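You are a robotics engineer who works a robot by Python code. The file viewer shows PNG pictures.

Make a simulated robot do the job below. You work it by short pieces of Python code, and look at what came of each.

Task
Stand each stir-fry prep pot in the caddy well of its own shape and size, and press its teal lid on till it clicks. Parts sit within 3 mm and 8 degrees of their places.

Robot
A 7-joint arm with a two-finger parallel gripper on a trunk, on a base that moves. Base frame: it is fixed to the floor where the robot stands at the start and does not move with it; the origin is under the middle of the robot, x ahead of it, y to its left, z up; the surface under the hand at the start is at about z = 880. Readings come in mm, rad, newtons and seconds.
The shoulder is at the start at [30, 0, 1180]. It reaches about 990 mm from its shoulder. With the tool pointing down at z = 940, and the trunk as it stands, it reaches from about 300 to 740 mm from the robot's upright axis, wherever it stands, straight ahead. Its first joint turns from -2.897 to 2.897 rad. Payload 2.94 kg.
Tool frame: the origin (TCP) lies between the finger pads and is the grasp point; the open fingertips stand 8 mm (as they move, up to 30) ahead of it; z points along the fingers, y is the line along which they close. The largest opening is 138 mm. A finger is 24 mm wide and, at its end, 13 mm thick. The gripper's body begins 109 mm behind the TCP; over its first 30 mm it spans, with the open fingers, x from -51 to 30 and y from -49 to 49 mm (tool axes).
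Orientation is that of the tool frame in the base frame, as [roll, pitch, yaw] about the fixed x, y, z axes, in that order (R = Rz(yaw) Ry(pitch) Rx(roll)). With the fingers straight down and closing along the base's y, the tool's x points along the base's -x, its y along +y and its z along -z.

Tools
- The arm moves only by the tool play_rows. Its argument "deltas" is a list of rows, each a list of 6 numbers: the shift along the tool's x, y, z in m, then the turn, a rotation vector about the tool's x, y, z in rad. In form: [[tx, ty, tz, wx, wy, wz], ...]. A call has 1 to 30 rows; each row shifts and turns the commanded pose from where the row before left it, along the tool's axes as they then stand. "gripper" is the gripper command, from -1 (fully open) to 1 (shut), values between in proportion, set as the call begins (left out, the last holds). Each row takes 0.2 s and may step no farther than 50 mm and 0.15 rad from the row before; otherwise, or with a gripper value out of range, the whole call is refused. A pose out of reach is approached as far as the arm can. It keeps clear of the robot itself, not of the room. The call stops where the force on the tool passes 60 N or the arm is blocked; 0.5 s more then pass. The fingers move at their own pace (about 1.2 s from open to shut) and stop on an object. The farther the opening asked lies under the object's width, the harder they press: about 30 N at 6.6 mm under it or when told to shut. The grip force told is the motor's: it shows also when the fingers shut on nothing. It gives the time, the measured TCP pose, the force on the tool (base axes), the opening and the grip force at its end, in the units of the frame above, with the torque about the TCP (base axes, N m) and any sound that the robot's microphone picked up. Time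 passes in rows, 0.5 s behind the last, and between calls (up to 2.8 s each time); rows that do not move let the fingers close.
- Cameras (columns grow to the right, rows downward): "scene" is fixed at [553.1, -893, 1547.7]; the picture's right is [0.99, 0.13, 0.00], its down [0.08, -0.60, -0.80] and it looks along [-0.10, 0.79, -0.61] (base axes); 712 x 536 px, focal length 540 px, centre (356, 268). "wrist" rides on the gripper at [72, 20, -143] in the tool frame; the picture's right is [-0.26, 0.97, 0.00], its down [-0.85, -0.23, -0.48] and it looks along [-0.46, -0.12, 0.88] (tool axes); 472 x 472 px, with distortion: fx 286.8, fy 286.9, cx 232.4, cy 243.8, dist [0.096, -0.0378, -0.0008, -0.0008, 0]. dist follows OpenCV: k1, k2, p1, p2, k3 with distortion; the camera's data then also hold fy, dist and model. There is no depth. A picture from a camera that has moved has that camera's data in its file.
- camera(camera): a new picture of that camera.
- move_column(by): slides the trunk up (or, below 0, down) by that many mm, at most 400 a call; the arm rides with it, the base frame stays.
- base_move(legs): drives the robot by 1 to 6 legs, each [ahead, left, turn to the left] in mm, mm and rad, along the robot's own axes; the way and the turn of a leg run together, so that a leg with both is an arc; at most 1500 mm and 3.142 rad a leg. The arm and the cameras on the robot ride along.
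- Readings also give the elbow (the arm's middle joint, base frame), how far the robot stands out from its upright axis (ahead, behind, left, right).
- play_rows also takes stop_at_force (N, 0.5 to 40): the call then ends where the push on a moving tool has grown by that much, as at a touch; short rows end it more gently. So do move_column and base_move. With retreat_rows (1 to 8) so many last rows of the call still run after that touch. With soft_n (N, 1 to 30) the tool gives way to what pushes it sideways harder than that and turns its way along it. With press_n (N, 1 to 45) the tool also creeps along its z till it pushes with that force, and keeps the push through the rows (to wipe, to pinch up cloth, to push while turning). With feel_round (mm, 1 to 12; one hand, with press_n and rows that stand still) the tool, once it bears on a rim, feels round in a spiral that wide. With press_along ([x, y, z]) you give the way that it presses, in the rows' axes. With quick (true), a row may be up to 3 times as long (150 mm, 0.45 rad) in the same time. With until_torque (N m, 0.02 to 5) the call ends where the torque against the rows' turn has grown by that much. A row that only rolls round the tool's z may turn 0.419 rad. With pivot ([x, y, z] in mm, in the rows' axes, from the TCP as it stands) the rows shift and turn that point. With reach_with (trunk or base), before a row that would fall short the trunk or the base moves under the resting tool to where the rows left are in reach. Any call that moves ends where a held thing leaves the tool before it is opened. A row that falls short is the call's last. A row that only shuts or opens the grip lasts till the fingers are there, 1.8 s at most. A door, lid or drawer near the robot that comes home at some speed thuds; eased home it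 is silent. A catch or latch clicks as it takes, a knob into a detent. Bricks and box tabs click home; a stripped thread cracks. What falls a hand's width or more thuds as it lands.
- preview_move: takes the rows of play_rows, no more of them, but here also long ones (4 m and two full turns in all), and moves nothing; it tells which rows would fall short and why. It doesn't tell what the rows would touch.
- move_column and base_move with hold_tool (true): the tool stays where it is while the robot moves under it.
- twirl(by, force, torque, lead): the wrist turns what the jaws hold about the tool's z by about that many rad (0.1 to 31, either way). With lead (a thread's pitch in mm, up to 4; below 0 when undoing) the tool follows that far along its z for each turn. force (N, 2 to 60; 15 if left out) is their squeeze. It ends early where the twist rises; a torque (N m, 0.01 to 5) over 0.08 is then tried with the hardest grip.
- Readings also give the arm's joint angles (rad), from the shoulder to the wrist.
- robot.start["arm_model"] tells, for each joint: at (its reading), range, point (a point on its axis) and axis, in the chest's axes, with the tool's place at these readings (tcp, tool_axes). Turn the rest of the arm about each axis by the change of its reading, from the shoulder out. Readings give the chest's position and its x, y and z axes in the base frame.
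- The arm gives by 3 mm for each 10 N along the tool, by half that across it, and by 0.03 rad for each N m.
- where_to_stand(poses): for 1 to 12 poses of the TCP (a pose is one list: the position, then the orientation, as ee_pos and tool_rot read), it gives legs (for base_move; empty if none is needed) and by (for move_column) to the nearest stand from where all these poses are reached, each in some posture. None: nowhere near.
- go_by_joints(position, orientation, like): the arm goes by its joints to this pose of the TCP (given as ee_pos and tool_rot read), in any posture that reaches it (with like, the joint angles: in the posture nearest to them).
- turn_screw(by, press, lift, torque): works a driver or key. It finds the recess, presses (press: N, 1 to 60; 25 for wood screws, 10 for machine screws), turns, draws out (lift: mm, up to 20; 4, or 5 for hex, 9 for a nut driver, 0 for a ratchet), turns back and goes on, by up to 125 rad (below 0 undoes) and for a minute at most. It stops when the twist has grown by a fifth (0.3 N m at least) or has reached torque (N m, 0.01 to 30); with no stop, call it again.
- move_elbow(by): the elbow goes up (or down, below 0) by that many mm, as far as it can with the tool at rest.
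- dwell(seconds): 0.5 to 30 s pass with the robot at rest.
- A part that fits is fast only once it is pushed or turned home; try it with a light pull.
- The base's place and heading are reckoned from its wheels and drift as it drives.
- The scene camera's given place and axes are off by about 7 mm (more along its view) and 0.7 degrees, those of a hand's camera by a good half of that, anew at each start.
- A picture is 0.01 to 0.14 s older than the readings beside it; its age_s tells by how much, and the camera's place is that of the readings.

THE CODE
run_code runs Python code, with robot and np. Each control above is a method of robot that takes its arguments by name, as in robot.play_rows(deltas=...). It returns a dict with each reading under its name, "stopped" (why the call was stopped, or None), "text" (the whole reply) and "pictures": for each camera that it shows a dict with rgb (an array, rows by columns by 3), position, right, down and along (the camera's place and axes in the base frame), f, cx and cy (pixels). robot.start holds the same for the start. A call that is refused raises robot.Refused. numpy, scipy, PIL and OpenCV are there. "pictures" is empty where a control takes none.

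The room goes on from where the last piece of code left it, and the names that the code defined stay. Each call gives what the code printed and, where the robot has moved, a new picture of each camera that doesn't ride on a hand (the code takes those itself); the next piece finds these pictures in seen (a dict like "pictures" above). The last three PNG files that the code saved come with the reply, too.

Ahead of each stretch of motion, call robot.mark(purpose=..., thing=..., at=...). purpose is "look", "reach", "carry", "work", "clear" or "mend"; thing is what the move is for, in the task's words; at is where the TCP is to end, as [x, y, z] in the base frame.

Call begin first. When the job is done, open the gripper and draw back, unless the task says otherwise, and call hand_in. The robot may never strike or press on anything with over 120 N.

Request:
begin()

```text
The code runs in /workdir/runs/start0.
clock: 0.0
ee_pos: [213.2, -268.1, 1164.2]
tool_rot: [-3.141, 0.0, 3.141]
contact_force: [0.0, 0.2, 0.3]
moment: [-0.01, 0.0, 0.01]
opening: 138.3
finger_force: 0.0
joint angles: [0.459, -0.141, -0.466, 2.098, -0.07, 1.171, -0.895]
elbow: [4.6, -5.4, 1543.3]
trunk travel left (down, up): [-401.0, 53.0]
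robot x, y, heading: [1.2, 2.9, 0.002]
stands out: [283.0, 283.0, 283.0, 361.0]
chest position: [0.3, -0.1, 1180.2]
chest axes: [[1.0, 0.0, 0.0], [0.0, 1.0, 0.0], [0.0, 0.0, 1.0]]
at 0 s; pictures: scene
```

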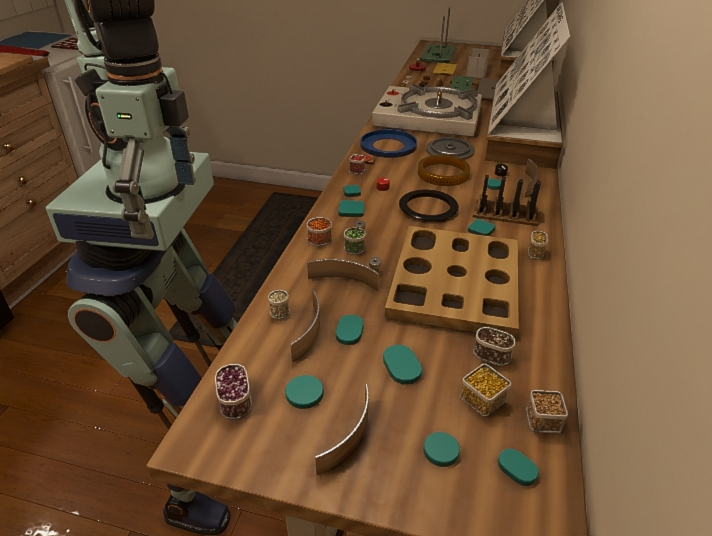

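```python
import numpy as np, cv2
from PIL import Image
st=robot.start
for k,v in st.items():
    if k!='pictures': print(k, v)
p=st['pictures']
for c in p:
    print(c,{k:(v if k!='rgb' else v.shape) for k,v in p[c].items()})
im=p['scene']['rgb']
def crop(im,x0,y0,x1,y1,s,name):
    c=cv2.resize(im[y0:y1,x0:x1],None,fx=s,fy=s,interpolation=cv2.INTER_CUBIC)
    Image.fromarray(c).save(name)
crop(im,190,280,600,510,3.5,'a.png')
crop(im,280,130,600,345,4.5,'b.png')
w=robot.camera(camera='wrist')
print(w['text'])
print({k:(v if k!='rgb' else v.shape) for k,v in w['pictures']['wrist'].items()})
crop(w['pictures']['wrist']['rgb'],0,0,472,472,2,'c.png')
```

```text
stopped None
text clock: 0.0
ee_pos: [213.2, -268.1, 1164.2]
tool_rot: [-3.141, 0.0, 3.141]
contact_force: [0.0, 0.2, 0.3]
moment: [-0.01, 0.0, 0.01]
opening: 138.3
finger_force: 0.0
joint angles: [0.459, -0.141, -0.466, 2.098, -0.07, 1.171, -0.895]
elbow: [4.6, -5.4, 1543.3]
trunk travel left (down, up): [-401.0, 53.0]
robot x, y, heading: [1.2, 2.9, 0.002]
stands out: [283.0, 283.0, 283.0, 361.0]
chest position: [0.3, -0.1, 1180.2]
chest axes: [[1.0, 0.0, 0.0], [0.0, 1.0, 0.0], [0.0, 0.0, 1.0]]
clock 0.0
ee_pos [213.2, -268.1, 1164.2]
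tool_rot [-3.141, 0.0, 3.141]
contact_force [0.0, 0.2, 0.3]
moment [-0.01, 0.0, 0.01]
opening 138.3
finger_force 0.0
joint angles [0.459, -0.141, -0.466, 2.098, -0.07, 1.171, -0.895]
elbow [4.6, -5.4, 1543.3]
trunk travel left (down, up) [-401.0, 53.0]
robot x, y, heading [1.2, 2.9, 0.002]
stands out [283.0, 283.0, 283.0, 361.0]
chest position [0.3, -0.1, 1180.2]
chest axes [[1.0, 0.0, 0.0], [0.0, 1.0, 0.0], [0.0, 0.0, 1.0]]
arm_model {'at': [0.45955, -0.14207, -0.46635, 2.09841, -0.06912, 1.17094, -0.89483], 'range': [[-2.86234, 2.86234], [-1.46608, 2.05949], [-2.56563, 2.56563], [0.03491, 2.56563], [-2.86234, 2.86234], [-2.00713, 2.00713], [-3.00197, 3.00197]], 'point': [[30.0, 0.0, -140.0], [30.0, 0.0, 0.0], [16.3, 6.8, 106.9], [4.6, -4.6, 360.7], [75.6, -96.9, 348.6], [212.8, -267.9, 256.0], [212.8, -267.9, 186.0]], 'axis': [[0.0, 0.0, -1.0], [0.4435, 0.8963, 0.0], [-0.127, 0.0628, 0.9899], [0.795, 0.6032, 0.0637], [0.5764, -0.7186, -0.3891], [0.7801, 0.6257, 0.0001], [0.0001, -0.0001, -1.0]], 'slides': [False, False, False, False, False, False, False], 'tcp': [212.8, -268.0, -16.0], 'tool_axes': [[-1.0, 0.0, -0.0001], [0.0, 1.0, -0.0001], [0.0001, -0.0001, -1.0]]}
scene {'position': array([ 553.1, -893. , 1547.7]), 'right': array([0.9914, 0.1307, 0.    ]), 'down': array([ 0.0791, -0.5999, -0.7961]), 'along': array([-0.1041,  0.7893, -0.6051]), 'f': 539.7, 'cx': 356.0, 'cy': 268.0, 'age_s': 0.108, 'rgb': (536, 712, 3)}
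wrist {'position': array([ 141.2, -247.1, 1307.3]), 'right': array([0.262 , 0.9651, 0.0015]), 'down': array([ 0.8488, -0.2312,  0.4756]), 'along': array([ 0.4592, -0.1234, -0.8797]), 'f': 286.8, 'cx': 232.4, 'cy': 243.8, 'fy': 286.9, 'dist': array([ 0.096 , -0.0378, -0.0008, -0.0008,  0.    ]), 'model': 'radial', 'age_s': 0.08, 'rgb': (472, 472, 3)}
taken
{'position': array([ 141.2, -247.1, 1307.3]), 'right': array([0.262 , 0.9651, 0.0015]), 'down': array([ 0.8488, -0.2312,  0.4756]), 'along': array([ 0.4592, -0.1234, -0.8797]), 'f': 286.8, 'cx': 232.4, 'cy': 243.8, 'fy': 286.9, 'dist': array([ 0.096 , -0.0378, -0.0008, -0.0008,  0.    ]), 'model': 'radial', 'age_s': 0.08, 'rgb': (472, 472, 3)}
at 0 s; pictures: a.png, b.png, c.png
```

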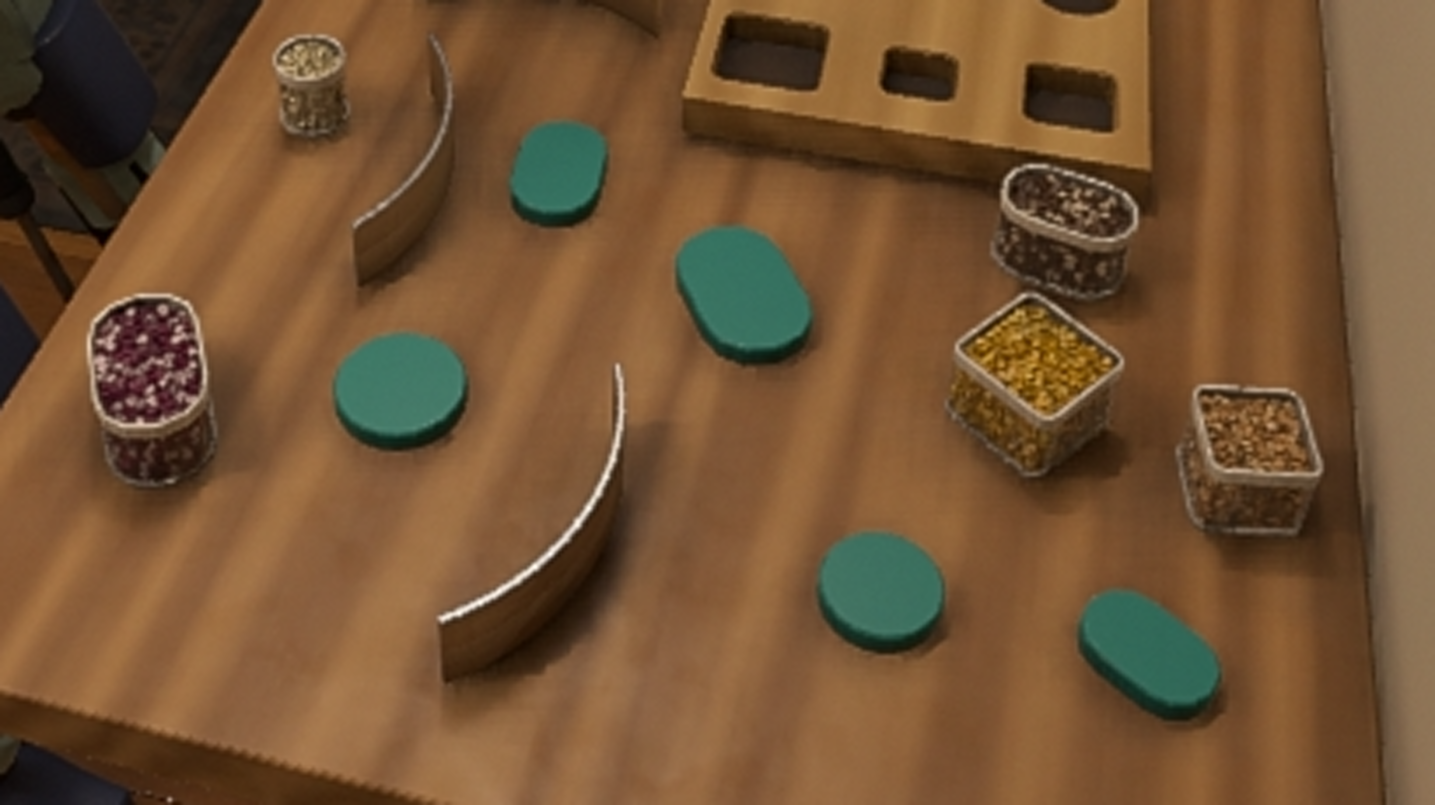

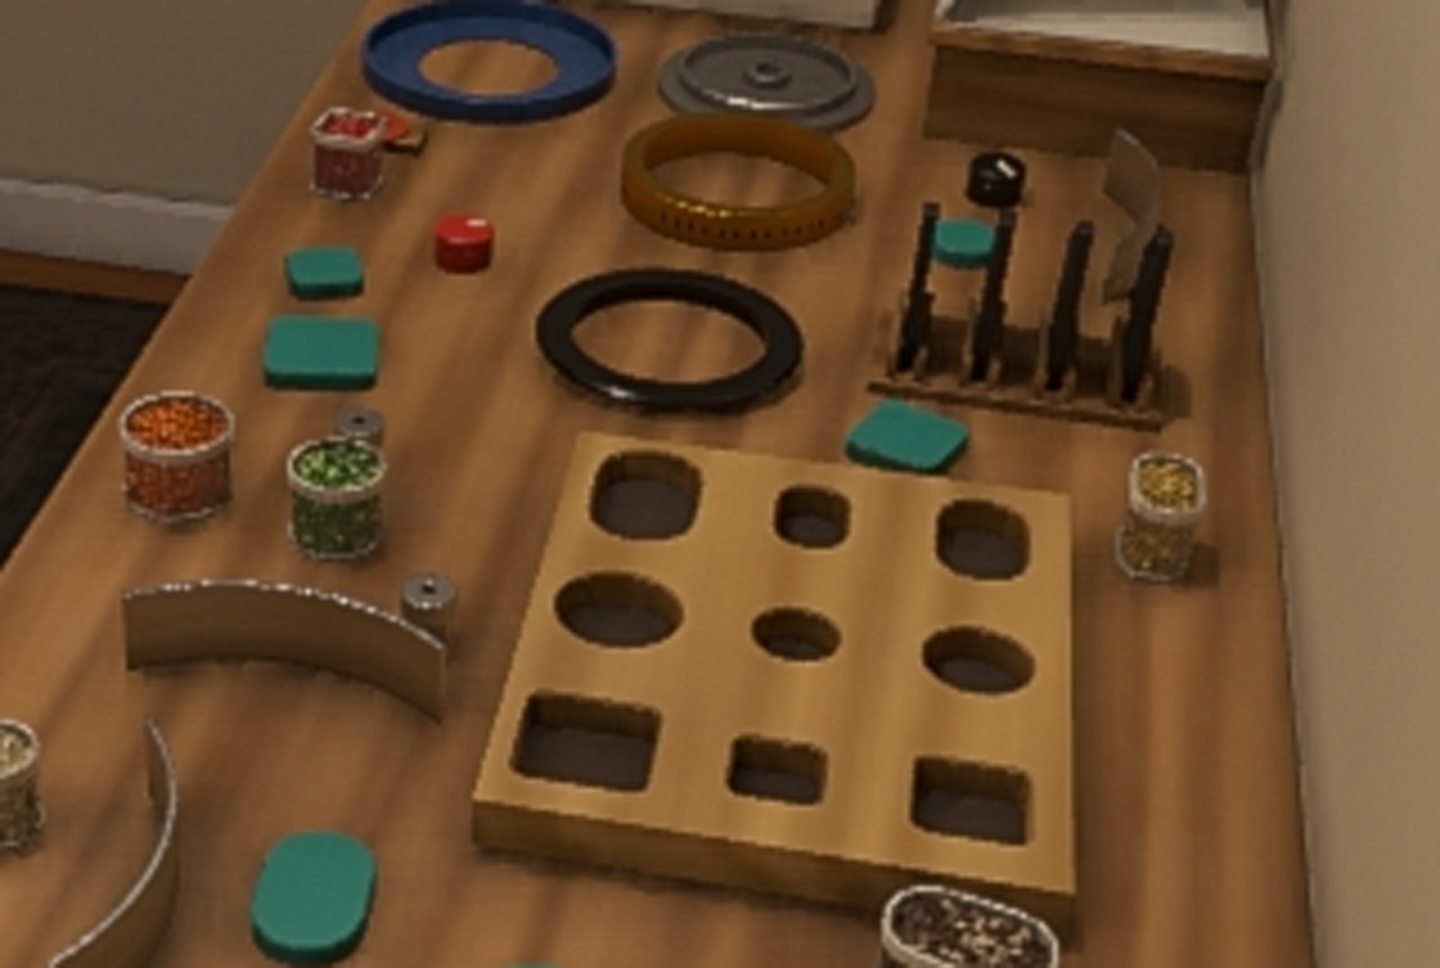

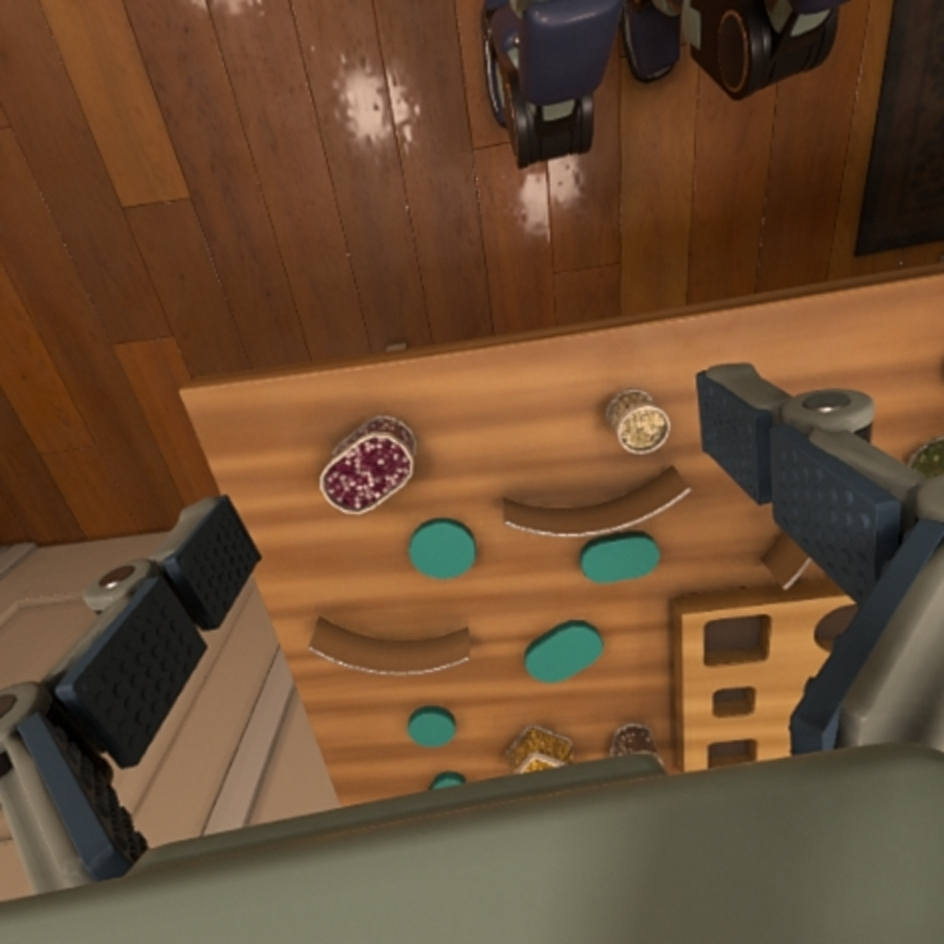

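```python
from scipy.spatial.transform import Rotation as Rot
from scipy.optimize import least_squares
def camR(c): return np.array([c['right'],c['down'],c['along']],float)
def Kd(c):
    K=np.array([[c['f'],0,c['cx']],[0,c.get('fy',c['f']),c['cy']],[0,0,1.]])
    d=np.array(c.get('dist',np.zeros(5)),float)
    return K,d
def proj(c,P):
    P=np.atleast_2d(np.array(P,float)); q=(P-c['position'])@camR(c).T
    K,d=Kd(c); x=q[:,0]/q[:,2]; y=q[:,1]/q[:,2]; r2=x*x+y*y
    f=1+d[0]*r2+d[1]*r2**2+d[4]*r2**3
    xd=x*f+2*d[2]*x*y+d[3]*(r2+2*x*x); yd=y*f+d[2]*(r2+2*y*y)+2*d[3]*x*y
    return np.c_[K[0,0]*xd+K[0,2],K[1,1]*yd+K[1,2]]
def rays(c,uv):
    uv=np.atleast_2d(np.array(uv,float)); K,d=Kd(c)
    n=cv2.undistortPointsIter(uv.reshape(-1,1,2),K,d,None,None,(3,50,1e-9)).reshape(-1,2)
    r=np.c_[n,np.ones(len(n))]@camR(c)
    return r/np.linalg.norm(r,axis=1,keepdims=True)
def onz(c,uv,z):
    r=rays(c,uv); t=(z-c['position'][2])/r[:,2]
    return c['position']+r*t[:,None]
def tri(obs):
    A=np.zeros((3,3)); b=np.zeros(3)
    for c,uv in obs:
        r=rays(c,uv)[0]; M=np.eye(3)-np.outer(r,r); A+=M; b+=M@c['position']
    P=np.linalg.solve(A,b)
    return P,[np.round(proj(c,P)[0]-uv,1) for c,uv in obs]
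def topview(c,z,x0,x1,y0,y1,s=2,grid=50):
    # picture: up = +x, left = +y
    xs=np.arange(x1,x0,-1/s); ys=np.arange(y1,y0,-1/s)
    X,Y=np.meshgrid(xs,ys,indexing='ij')
    P=np.c_[X.ravel(),Y.ravel(),np.full(X.size,z)]
    uv=proj(c,P)
    q=(P-c['position'])@camR(c).T
    bad=(q[:,2]<=0)|(np.hypot(q[:,0],q[:,1])/np.abs(q[:,2])>1.4)
    uv[bad]=-10
    uv=uv.reshape(X.shape+(2,)).astype(np.float32)
    o=cv2.remap(c['rgb'],uv[...,0],uv[...,1],cv2.INTER_CUBIC)
    if grid:
        for x in np.arange(np.ceil(x0/grid)*grid,x1,grid):
            r=int((x1-x)*s); o[r:r+1,::4]=255; cv2.putText(o,str(int(x)),(2,r-2),0,0.4,(255,255,0),1)
        for y in np.arange(np.ceil(y0/grid)*grid,y1,grid):
            r=int((y1-y)*s); o[::4,r:r+1]=255; cv2.putText(o,str(int(y)),(r+2,12),0,0.4,(255,255,0),1)
    return o
S0=robot.start['pictures']['scene']; W0=w['pictures']['wrist']
for n,a,b in [('lid round L',(304.2,390),(221,274)),('lid ob S',(349.5,328),(310,279)),('lid ob L',(402,362),(282,326)),('lid round M',(441.5,447),(216,363)),('pot purple',(232,383),(183.5,236)),('beige',(278.5,296),(321,214)),('caddy corner',(385.5,307.5),(340,306))]:
    print(n,tri([(S0,a),(W0,b)]))
Image.fromarray(topview(S0,890,200,850,-560,560,1.4)).save('a.png')
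Image.fromarray(topview(W0,890,200,850,-560,560,1.4)).save('b.png')
```

```text
lid round L (array([ 405.89203387, -345.88195818,  886.89548363]), [array([ 4.4, -3.4]), array([-3.8, -3.1])])
lid ob S (array([ 455.48232929, -197.88565255,  888.47500209]), [array([ 3.2, -3.6]), array([-4. , -3.2])])
lid ob L (array([ 552.67180481, -265.27398199,  886.81663464]), [array([ 3.2, -3.9]), array([-3.4, -3.1])])
lid round M (array([ 619.36680712, -418.69651141,  884.8312002 ]), [array([ 4.2, -4.6]), array([-3.1, -3. ])])
pot purple (array([ 303.89874047, -374.17590384,  919.01041698]), [array([ 5.4, -2.8]), array([-4.8, -3.7])])
beige (array([ 322.30226271, -170.87108985,  923.14894643]), [array([ 2.9, -2.6]), array([-4., -3.])])
caddy corner (array([ 513.64514094, -157.23197561,  906.75842189]), [array([ 2.2, -3. ]), array([-3.3, -2.7])])
at 0 s; pictures: a.png, b.png
```

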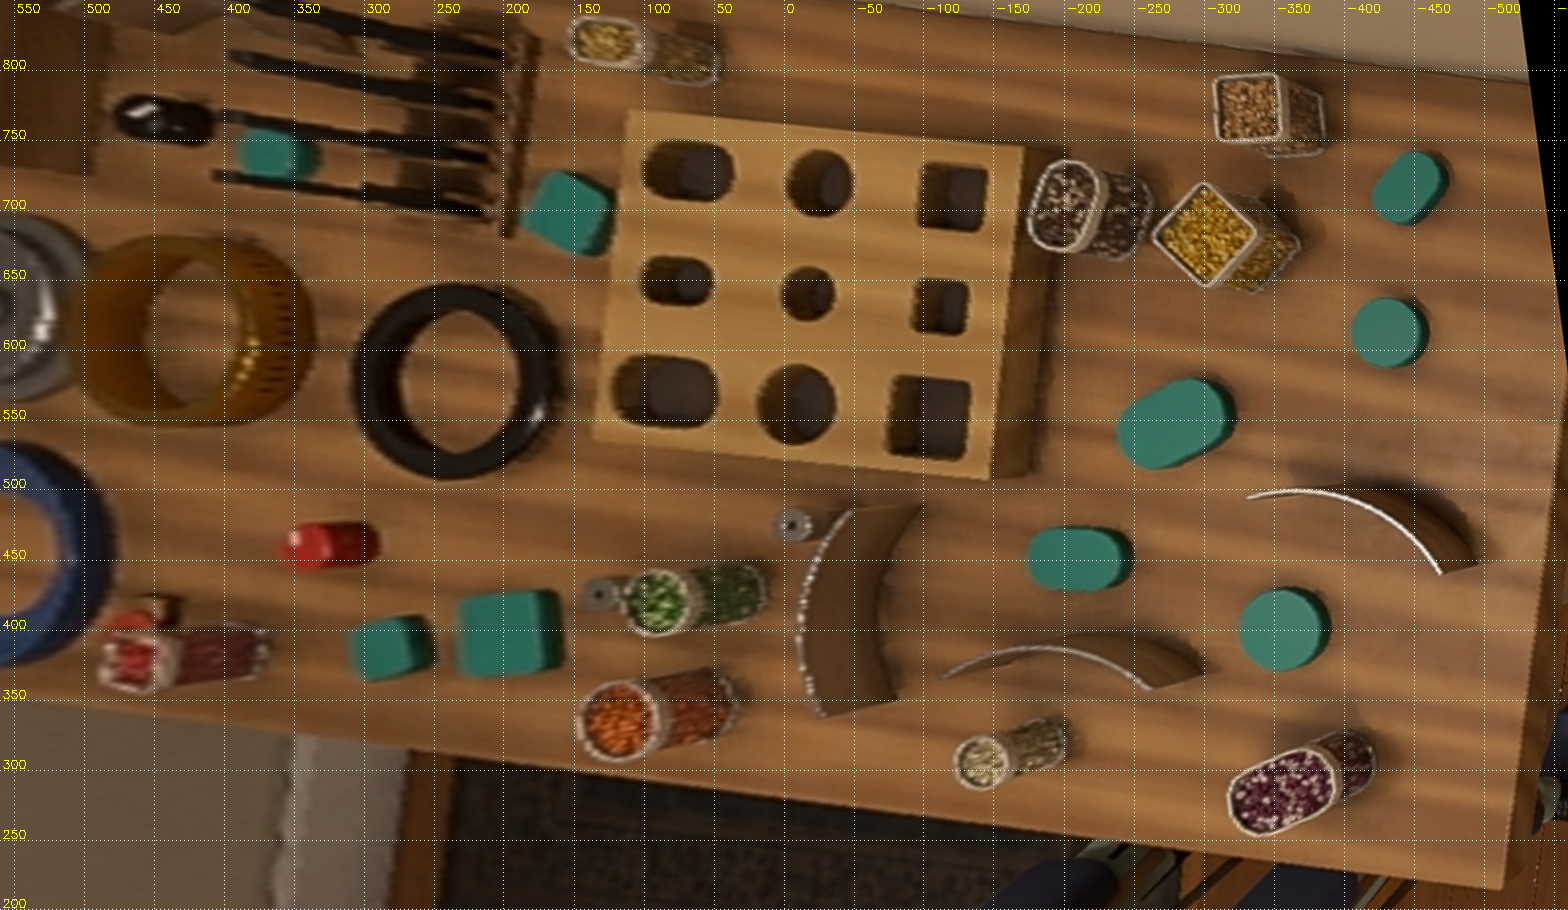

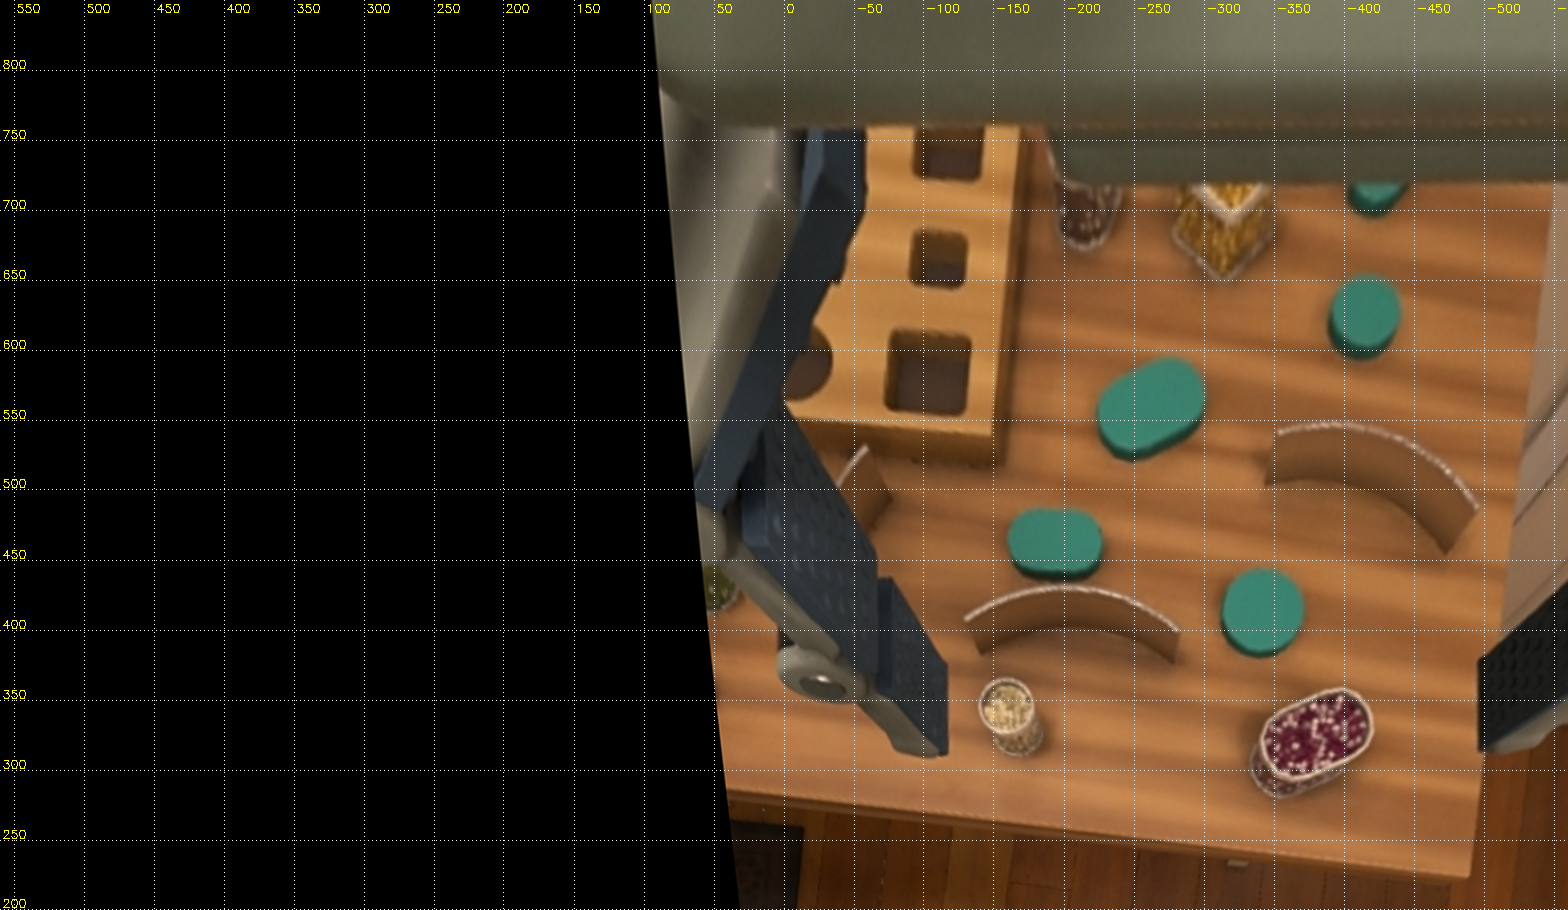

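```python
crop(im,20,0,330,536,2.2,'a.png')
import inspect
print([m for m in dir(robot) if not m.startswith('_')])
def Rtool(yaw,tilt=0.0):
    # yaw=0: tool x=-base x, closing along y; tilt>0 leans the fingers outward (toward tool -x)
    return Rot.from_euler('z',yaw).as_matrix()@Rot.from_euler('y',-tilt).as_matrix()@np.diag([-1.,1,-1])
def eul(R): return Rot.from_matrix(R).as_euler('xyz').tolist()
for n,P,yw in [('ginger',(805,70,930),83),('ginger',(805,70,930),-7),('ginger hi',(805,70,1000),83),('brown',(762,-355,930),0),('obS lid',(718,-435,910),-45),('rS lid',(738,360,910),0),('dark',(695,-225,930),0),('yellow',(675,-325,930),-45),('well',(725,70,1000),83),('purple',(303,-374,930),-70),('beige',(322,-171,930),0),('orange',(347,65,930),0)]:
    r=robot.where_to_stand(poses=[list(P)+eul(Rtool(np.radians(yw)))])
    print(n,r['text'])
```

```text
['Refused', 'start']
ginger legs: [[150.0, 75.0, 0.0]]
by: 0.0
ginger legs: [[150.0, 75.0, 0.0]]
by: 0.0
ginger hi legs: [[150.0, 75.0, 0.0]]
by: 0.0
brown legs: [[450.0, -825.0, 0.0]]
by: 0.0
obS lid legs: [[75.0, -375.0, 0.0]]
by: 0.0
rS lid legs: [[150.0, 225.0, 0.0]]
by: 0.0
dark legs: [[75.0, -150.0, 0.0]]
by: 0.0
yellow legs: [[75.0, -225.0, 0.0]]
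by: 0.0
well legs: [[150.0, 75.0, 0.0]]
by: 0.0
purple legs: []
by: 0.0
beige legs: []
by: 0.0
orange legs: []
by: 0.0
at 0 s; pictures: scene, a.png
```

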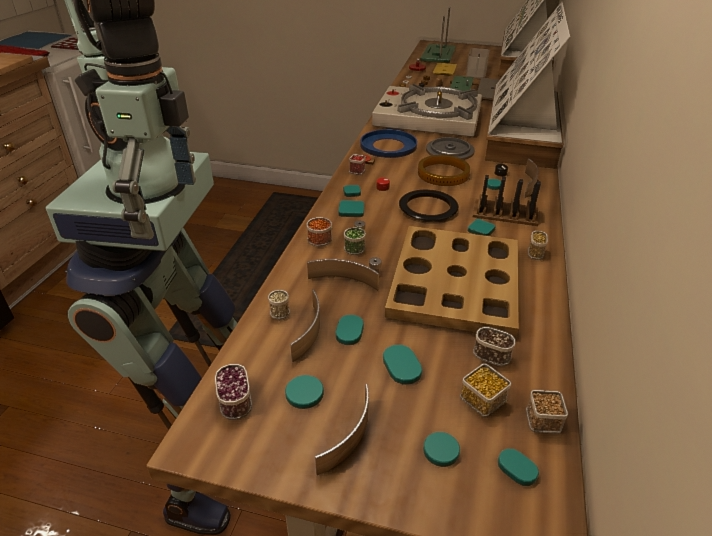

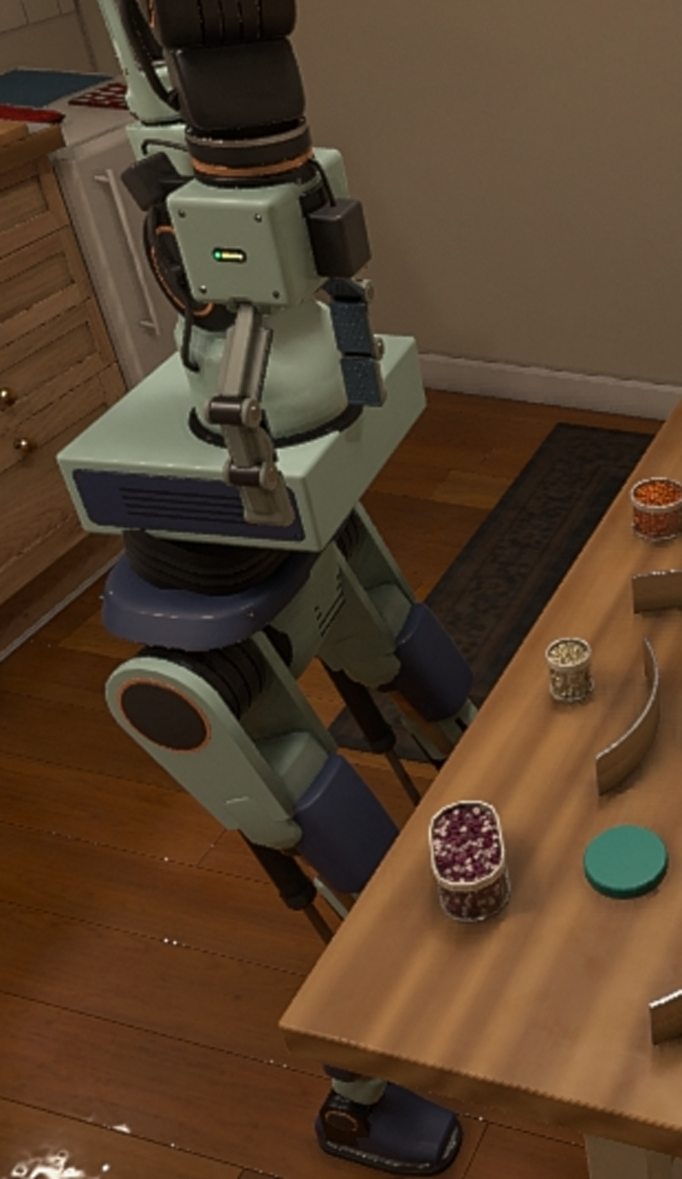

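```python
def gridcrop(im,x0,y0,x1,y1,s,step=10,pts=None,gain=1.0):
    c=cv2.resize(im[y0:y1,x0:x1],None,fx=s,fy=s,interpolation=cv2.INTER_CUBIC)
    c=np.clip(255*(c/255.)**(1/gain),0,255).astype(np.uint8).copy()
    if step:
        for x in range((x0//step+1)*step,x1,step):
            u=int((x-x0+0.5)*s); cv2.line(c,(u,0),(u,6),(255,255,0),1); cv2.putText(c,str(x),(u-12,18),0,0.38,(255,255,0),1)
        for y in range((y0//step+1)*step,y1,step):
            v=int((y-y0+0.5)*s); cv2.line(c,(0,v),(6,v),(255,255,0),1); cv2.putText(c,str(y),(8,v+4),0,0.38,(255,255,0),1)
    if pts is not None:
        for k,pp in enumerate(pts):
            col=[(255,0,0),(0,255,0),(0,128,255),(255,0,255),(255,255,0),(0,255,255)][k%6]
            for u,v in np.atleast_2d(pp):
                if np.isfinite(u) and abs(u)<5000 and abs(v)<5000:
                    cv2.circle(c,(int(round((u-x0+0.5)*s*4)),int(round((v-y0+0.5)*s*4))),5,col,-1,cv2.LINE_AA,2)
    return c
def save(a,n): Image.fromarray(a).save(n)
def pose(r): return np.array(r['ee_pos'],float),Rot.from_euler('xyz',r['tool_rot']).as_matrix()
p0,R0=pose(robot.start)
print('cam in tool',R0.T@(W0['position']-p0),camR(W0)@R0)
pts=[proj(W0,p0+np.array([[sx*12,sy*69,z] for sx in(-1,1) for sy in(-1,1) for z in (8,0,-8,-16)])@R0.T)]
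save(np.hstack([gridcrop(W0['rgb'],30,220,150,380,6,pts=pts,gain=1.5),gridcrop(W0['rgb'],335,160,455,320,6,pts=pts,gain=1.5)]),'a.png')
save(np.hstack([gridcrop(W0['rgb'],145,195,225,275,9),gridcrop(S0['rgb'],195,350,275,430,9)]),'b.png')
print(w.keys())
```

```text
cam in tool [  72.01243308   20.87251285 -143.1123953 ] [[-0.26142798  0.96525405 -0.00207206]
 [-0.84893687 -0.23097874 -0.47546319]
 [-0.45927305 -0.12260645  0.87977282]]
dict_keys(['stopped', 'text', 'taken', 'pictures'])
at 0 s; pictures: a.png, b.png
```

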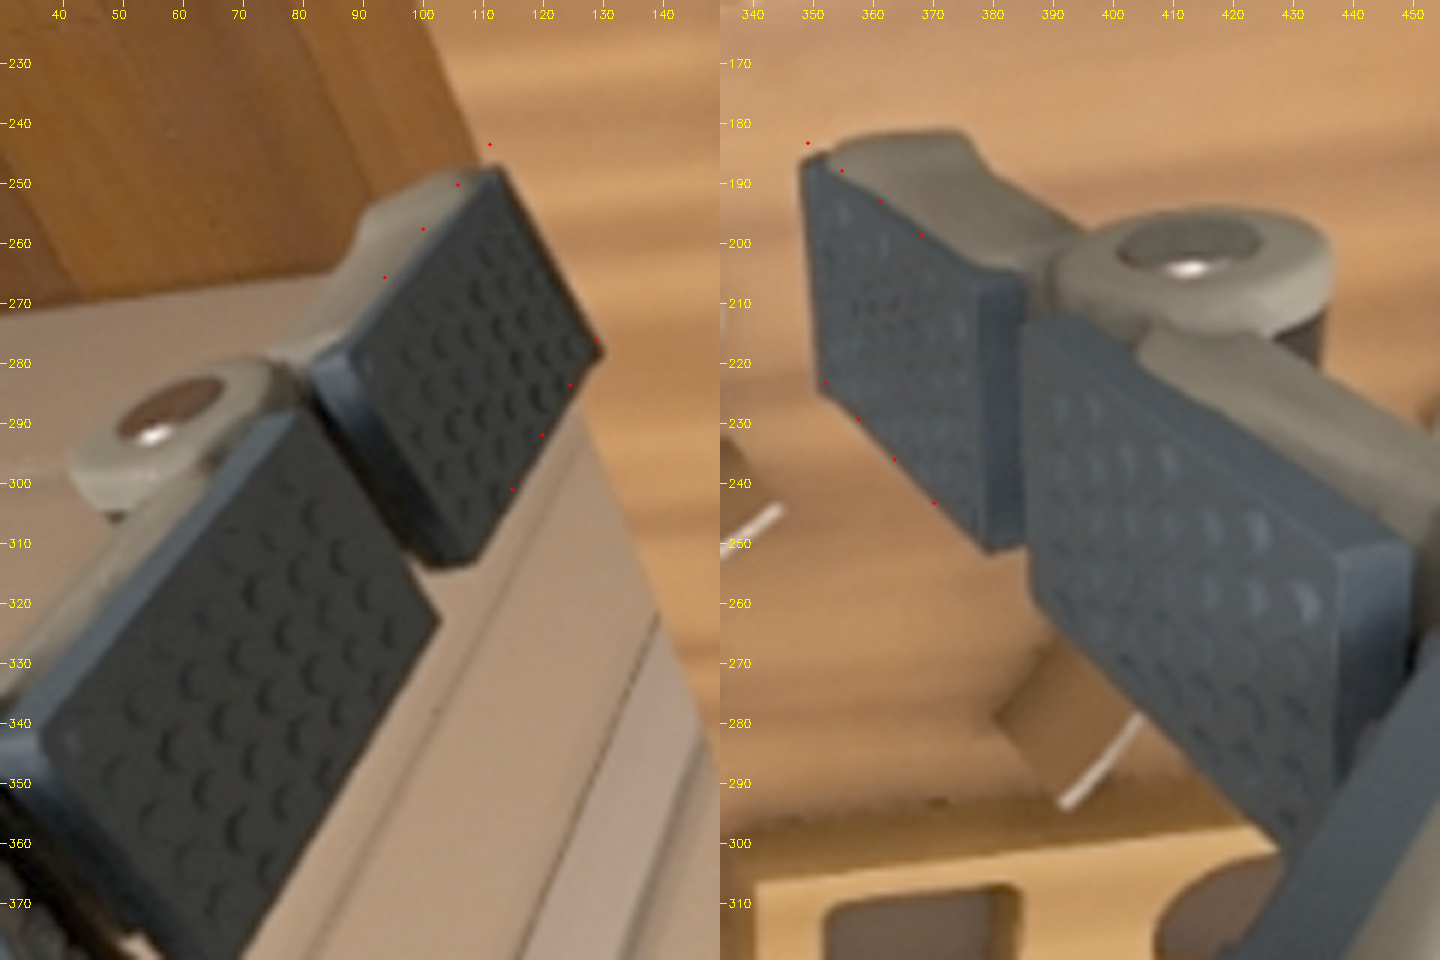

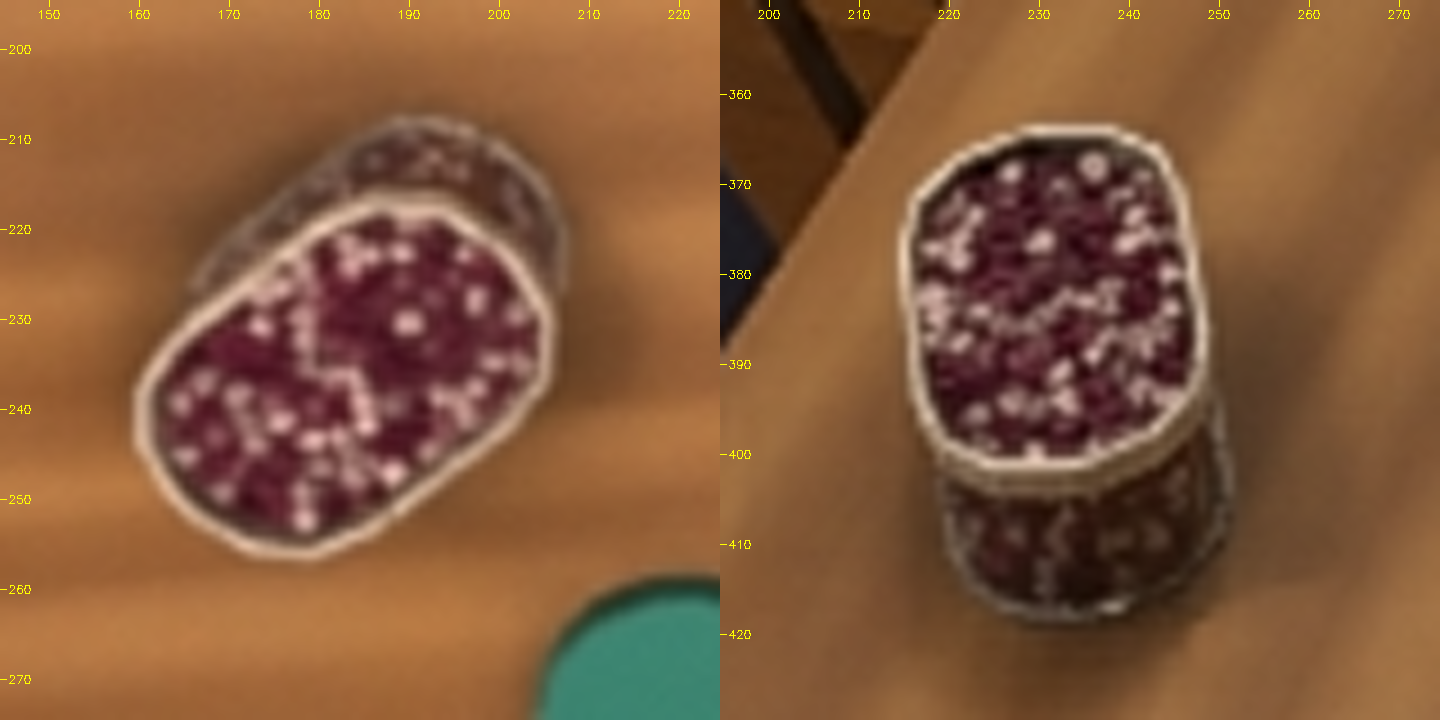

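```python
from scipy.spatial.transform import Slerp
class G: pass
g=G(); g.last=robot.start; g.pics=[]; g.stand=0
def cur(): return pose(g.last)
def gcmd(o): return float(np.clip(1-o/69.15,-1,1))
def snap(tag=''):
    c=robot.camera(camera='wrist')['pictures']['wrist']; c=dict(c)
    c['tag']=tag; c['p'],c['R']=cur(); c['open']=g.last['opening']; c['stand']=g.stand; c['i']=len(g.pics)
    g.pics.append(c); return c
W0=dict(W0); W0.update(tag='start',p=p0,R=R0,open=138.3,stand=0,i=0); g.pics.append(W0)
def yawof(R): return np.degrees(np.arctan2(-R[0,1],R[1,1]))
def T(yaw,tilt=0): return Rtool(np.radians(yaw),np.radians(tilt))
def show(r):
    p,R=pose(r)
    extra=[l for l in r['text'].split('\n') if not any(l.startswith(k) for k in('clock','ee_pos','tool_rot','contact_force','moment','opening','finger_force','joint angles','elbow','trunk','robot x','stands out','chest'))]
    print('t',r['clock'],'p',p,'yaw %.2f'%yawof(R),'z',np.round(R[:,2],4),'F',r['contact_force'],'M',r['moment'],'op',r['opening'],r['finger_force'],'stop',r['stopped'],extra)
def rows_of(poses,start=None):
    p,R=start if start is not None else cur(); out=[]
    for q,Q in poses:
        out.append([float(v) for v in np.r_[R.T@(q-p)/1000,Rot.from_matrix(R.T@Q).as_rotvec()]]); p,R=q,Q
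    return out
def path(wps,v=42,wv=0.13,blend=35,start=None,ease=True,vend=None):
    # wps: list of (pos,R); corners are rounded; eased at both ends
    p,R=start if start is not None else cur()
    P=[p]+[np.array(a,float) for a,b in wps]; Q=[R]+[b for a,b in wps]
    L=[np.linalg.norm(P[i+1]-P[i]) for i in range(len(wps))]
    A=[Rot.from_matrix(Q[i].T@Q[i+1]).magnitude() for i in range(len(wps))]
    D=np.array([max(l/v,a/wv,1e-3) for l,a in zip(L,A)]); t=np.r_[0,np.cumsum(D)]
    sl=Slerp(t,Rot.from_matrix(np.array(Q))); P=np.array(P)
    def lin(s): return np.array([np.interp(s,t,P[:,k]) for k in range(3)])
    def at(s):
        for i in range(1,len(t)-1):
            b=min(blend/v,D[i-1]/2,D[i]/2)
            if abs(s-t[i])<b:
                u=(s-t[i]+b)/(2*b); return (1-u)**2*lin(t[i]-b)+2*u*(1-u)*P[i]+u*u*lin(t[i]+b)
        return lin(s)
    n=max(1,int(np.ceil(t[-1])))
    while True:
        wgt=np.ones(n)
        if ease and n>=2:
            wgt[0]=0.5; wgt[-1]=0.35
            if n>=4: wgt[-2]=0.75
        if t[-1]/wgt.sum()<=1.0: break
        n+=1
    ss=np.minimum(np.cumsum(wgt)/wgt.sum()*t[-1],t[-1])
    return [(at(s),sl(s).as_matrix()) for s in ss]
def play(rows,**k):
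    r=robot.play_rows(deltas=rows,**k); g.last=r; show(r); return r
def go(wps,op=None,v=42,wv=0.13,blend=35,ease=True,hold=0,check=True,**k):
    rows=rows_of(path(wps,v=v,wv=wv,blend=blend,ease=ease))+[[0.]*6]*hold
    if op is not None: k['gripper']=gcmd(op)
    g.aim=(np.array(wps[-1][0],float),wps[-1][1])
    assert len(rows)<=30,len(rows)
    if check:
        t=robot.preview_move(deltas=rows)['text']; g.prev=t
        if g.okprev is not None and g.okprev not in t: raise Exception(t)
    return play(rows,**k)
g.okprev=None
rows=rows_of(path([((300,-365,1010),T(-68))]))
print(len(rows),robot.preview_move(deltas=rows))
robot.mark(purpose='reach',thing='large oblong prep pot (purple)',at=[303,-374,925])
r=go([((268,-325,1085),T(-35))],op=85); c1=snap('way')
print(r['text'])
save(gridcrop(c1['rgb'],0,0,472,472,2,step=20),'a.png')
```

```text
11 {'stopped': None, 'text': 'every row is in reach', 'every row is in reach': '', 'pictures': {}}
t 1.8 p [ 269.8 -326.3 1085. ] yaw -35.16 z [-0.0054  0.0045 -1.    ] F [-0.2, -0.6, 0.5] M [0.0, 0.0, 0.0] op 84.6 0.1 stop None ["joints allow a turn about the tool's z of: [4.363, -2.618]"]
clock: 1.8
ee_pos: [269.8, -326.3, 1085.0]
tool_rot: [3.141, -0.007, 2.528]
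contact_force: [-0.2, -0.6, 0.5]
moment: [0.0, 0.0, 0.0]
opening: 84.6
finger_force: 0.1
joint angles: [0.49, 0.202, -0.496, 1.997, 0.113, 0.976, -0.428]
elbow: [112.7, -59.5, 1528.8]
joints allow a turn about the tool's z of: [4.363, -2.618]
trunk travel left (down, up): [-401.0, 53.0]
robot x, y, heading: [1.2, 2.9, 0.002]
stands out: [322.0, 283.0, 283.0, 383.0]
chest position: [0.5, -0.3, 1180.2]
chest axes: [[1.0, 0.0, -0.0002], [0.0, 1.0, 0.0002], [0.0002, -0.0002, 1.0]]
at 2 s; pictures: scene, a.png
```

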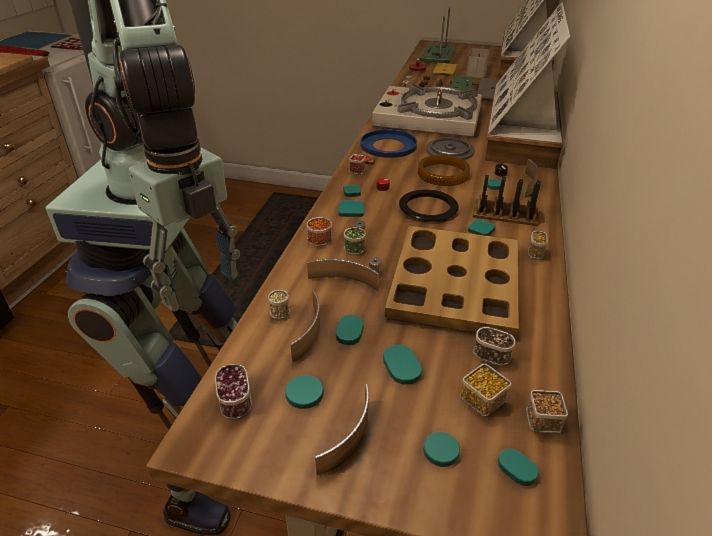

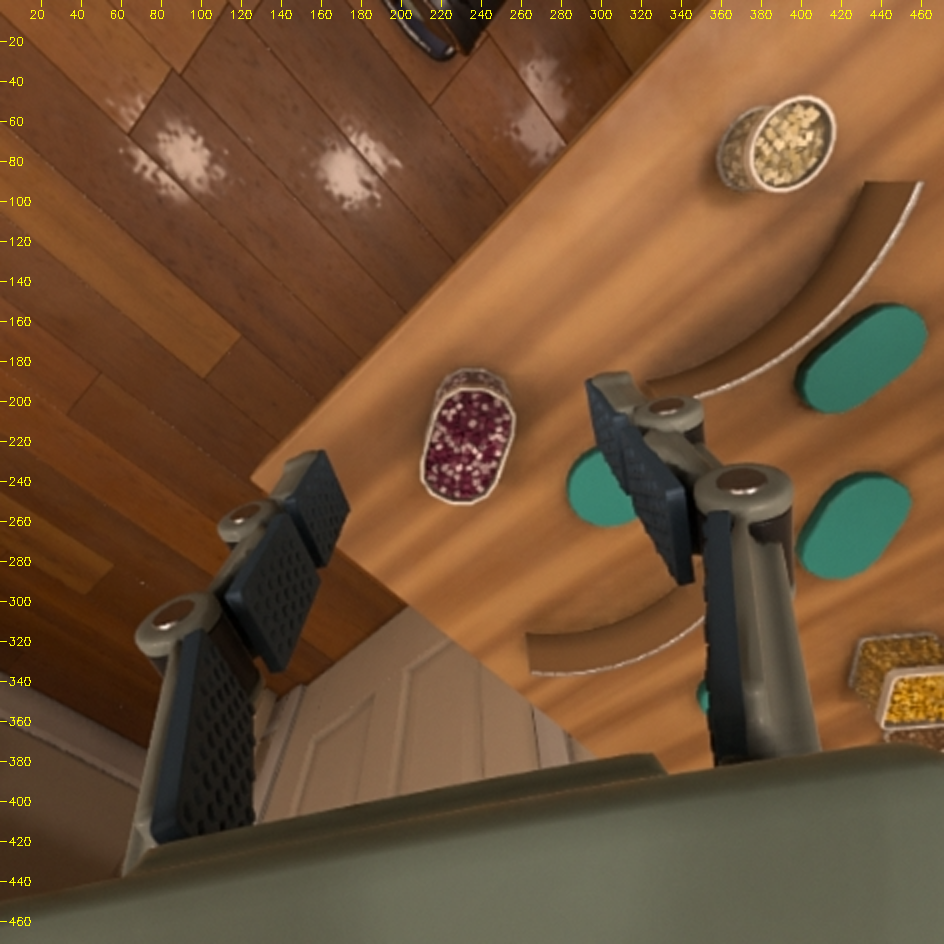

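```python
g.okprev='every row is in reach'
def toolpt(c,uv,axis,val):
    r=c['R'].T@rays(c,uv)[0]; o=c['R'].T@(c['position']-c['p']); return o+r*(val-o[axis])/r[axis]
for uv,y in [((112.5,247),-69.15),((130.5,278),-69.15),((347.7,186.5),69.15),((351,224.5),69.15)]: print(toolpt(W0,uv,1,y))
for uv,y in [((162,224.7),-42.3),((174.5,254),-42.3),((292.7,189.7),42.3)]: print(toolpt(c1,uv,1,y))
print(tri([(W0,(183,236.5)),(c1,(233.5,222.5))]),tri([(W0,(321,214)),(c1,(395,71.5))]))
cc=robot.camera(camera='wrist')['pictures']['wrist']; print(cc['position'],c1['position'],cc['along'],c1['along'],c1['R'].T@(c1['position']-c1['p']),c1['age_s'])
r=go([((303,-371,1000),T(-68))]); c2=snap('hover purple')
save(gridcrop(c2['rgb'],0,0,472,472,2,step=20),'a.png')
```

```text
[  9.76475302 -69.15         7.76052162]
[-14.18830949 -69.15         8.87928982]
[ 9.20730507 69.15       11.06029099]
[-13.97145545  69.15        10.47064641]
[  8.90282402 -42.3         26.75308006]
[-13.68305985 -42.3         26.51484627]
[11.80335674 42.3        21.33755603]
(array([ 310.5786297 , -369.87191414,  923.02603859]), [array([-0.5,  0.2]), array([ 0.3, -0.6])]) (array([ 332.38099341, -164.70667464,  913.46375851]), [array([-0.6, -0.3]), array([ 1.1, -0.3])])
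[ 224.4 -267.4 1228.5] [ 224.4 -267.4 1228.5] [ 0.2982 -0.363  -0.8828] [ 0.2982 -0.363  -0.8828] [  72.03621193   22.09877471 -142.9861823 ] 0.078
t 3.4 p [ 304.2 -369.8  999.5] yaw -67.93 z [-2.0e-04 -1.1e-03 -1.0e+00] F [0.6, -0.7, -0.6] M [0.0, 0.04, -0.01] op 84.6 0.0 stop None ["joints allow a turn about the tool's z of: [3.665, -4.189]"]
at 3 s; pictures: scene, a.png
```

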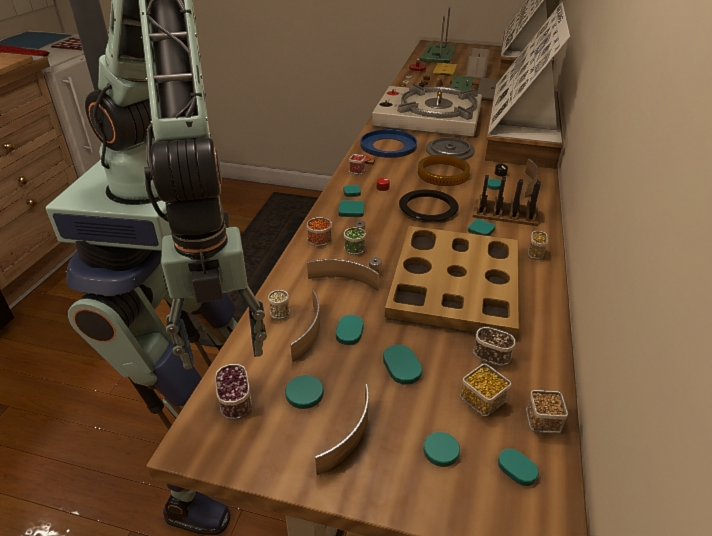

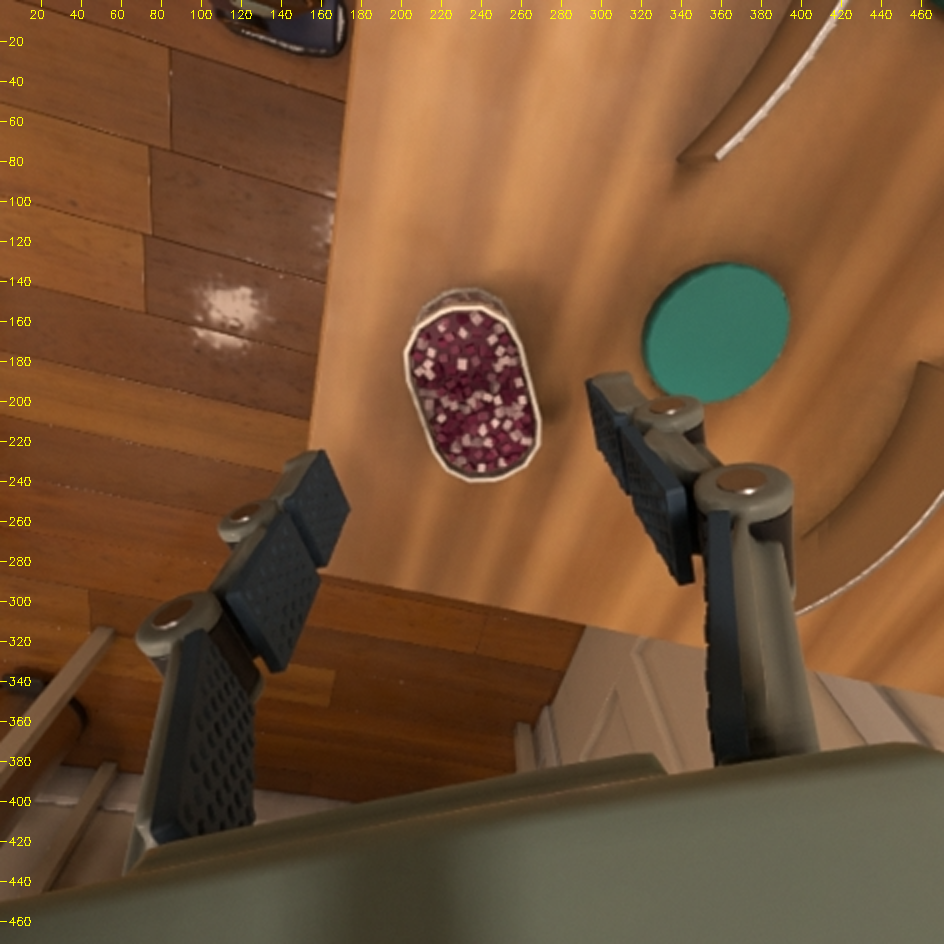

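```python
for c in g.pics:
    print(c['R'].T@(c['position']-c['p']),np.round(Rot.from_matrix((camR(c)@c['R']).T@(camR(W0)@R0)).as_rotvec(),4))
save(np.hstack([gridcrop(c2['rgb'],190,135,290,250,7),gridcrop(c2['rgb'],310,115,410,230,7)]),'a.png')
save(np.hstack([gridcrop(c1['rgb'],345,30,445,130,7),gridcrop(c1['rgb'],372,135,472,235,7)]),'b.png')
print(g.last['text'])
```

```text
[  72.01243308   20.87251285 -143.1123953 ] [ 0.  0. -0.]
[  72.03621193   22.09877471 -142.9861823 ] [0.0026 0.0002 0.0016]
[  74.05757142   20.50464536 -143.28630651] [ 0.0032 -0.0004 -0.0009]
clock: 3.4
ee_pos: [304.2, -369.8, 999.5]
tool_rot: [-3.141, 0.001, 1.956]
contact_force: [0.6, -0.7, -0.6]
moment: [0.0, 0.04, -0.01]
opening: 84.6
finger_force: 0.0
joint angles: [0.506, 0.494, -0.529, 1.901, 0.33, 0.831, -0.023]
elbow: [195.3, -110.0, 1484.9]
joints allow a turn about the tool's z of: [3.665, -4.189]
trunk travel left (down, up): [-401.0, 53.0]
robot x, y, heading: [1.2, 2.9, 0.002]
stands out: [367.0, 283.0, 283.0, 423.0]
chest position: [0.4, -0.1, 1180.2]
chest axes: [[1.0, 0.0, -0.0001], [0.0, 1.0, 0.0], [0.0001, 0.0, 1.0]]
at 3 s; pictures: a.png, b.png
```

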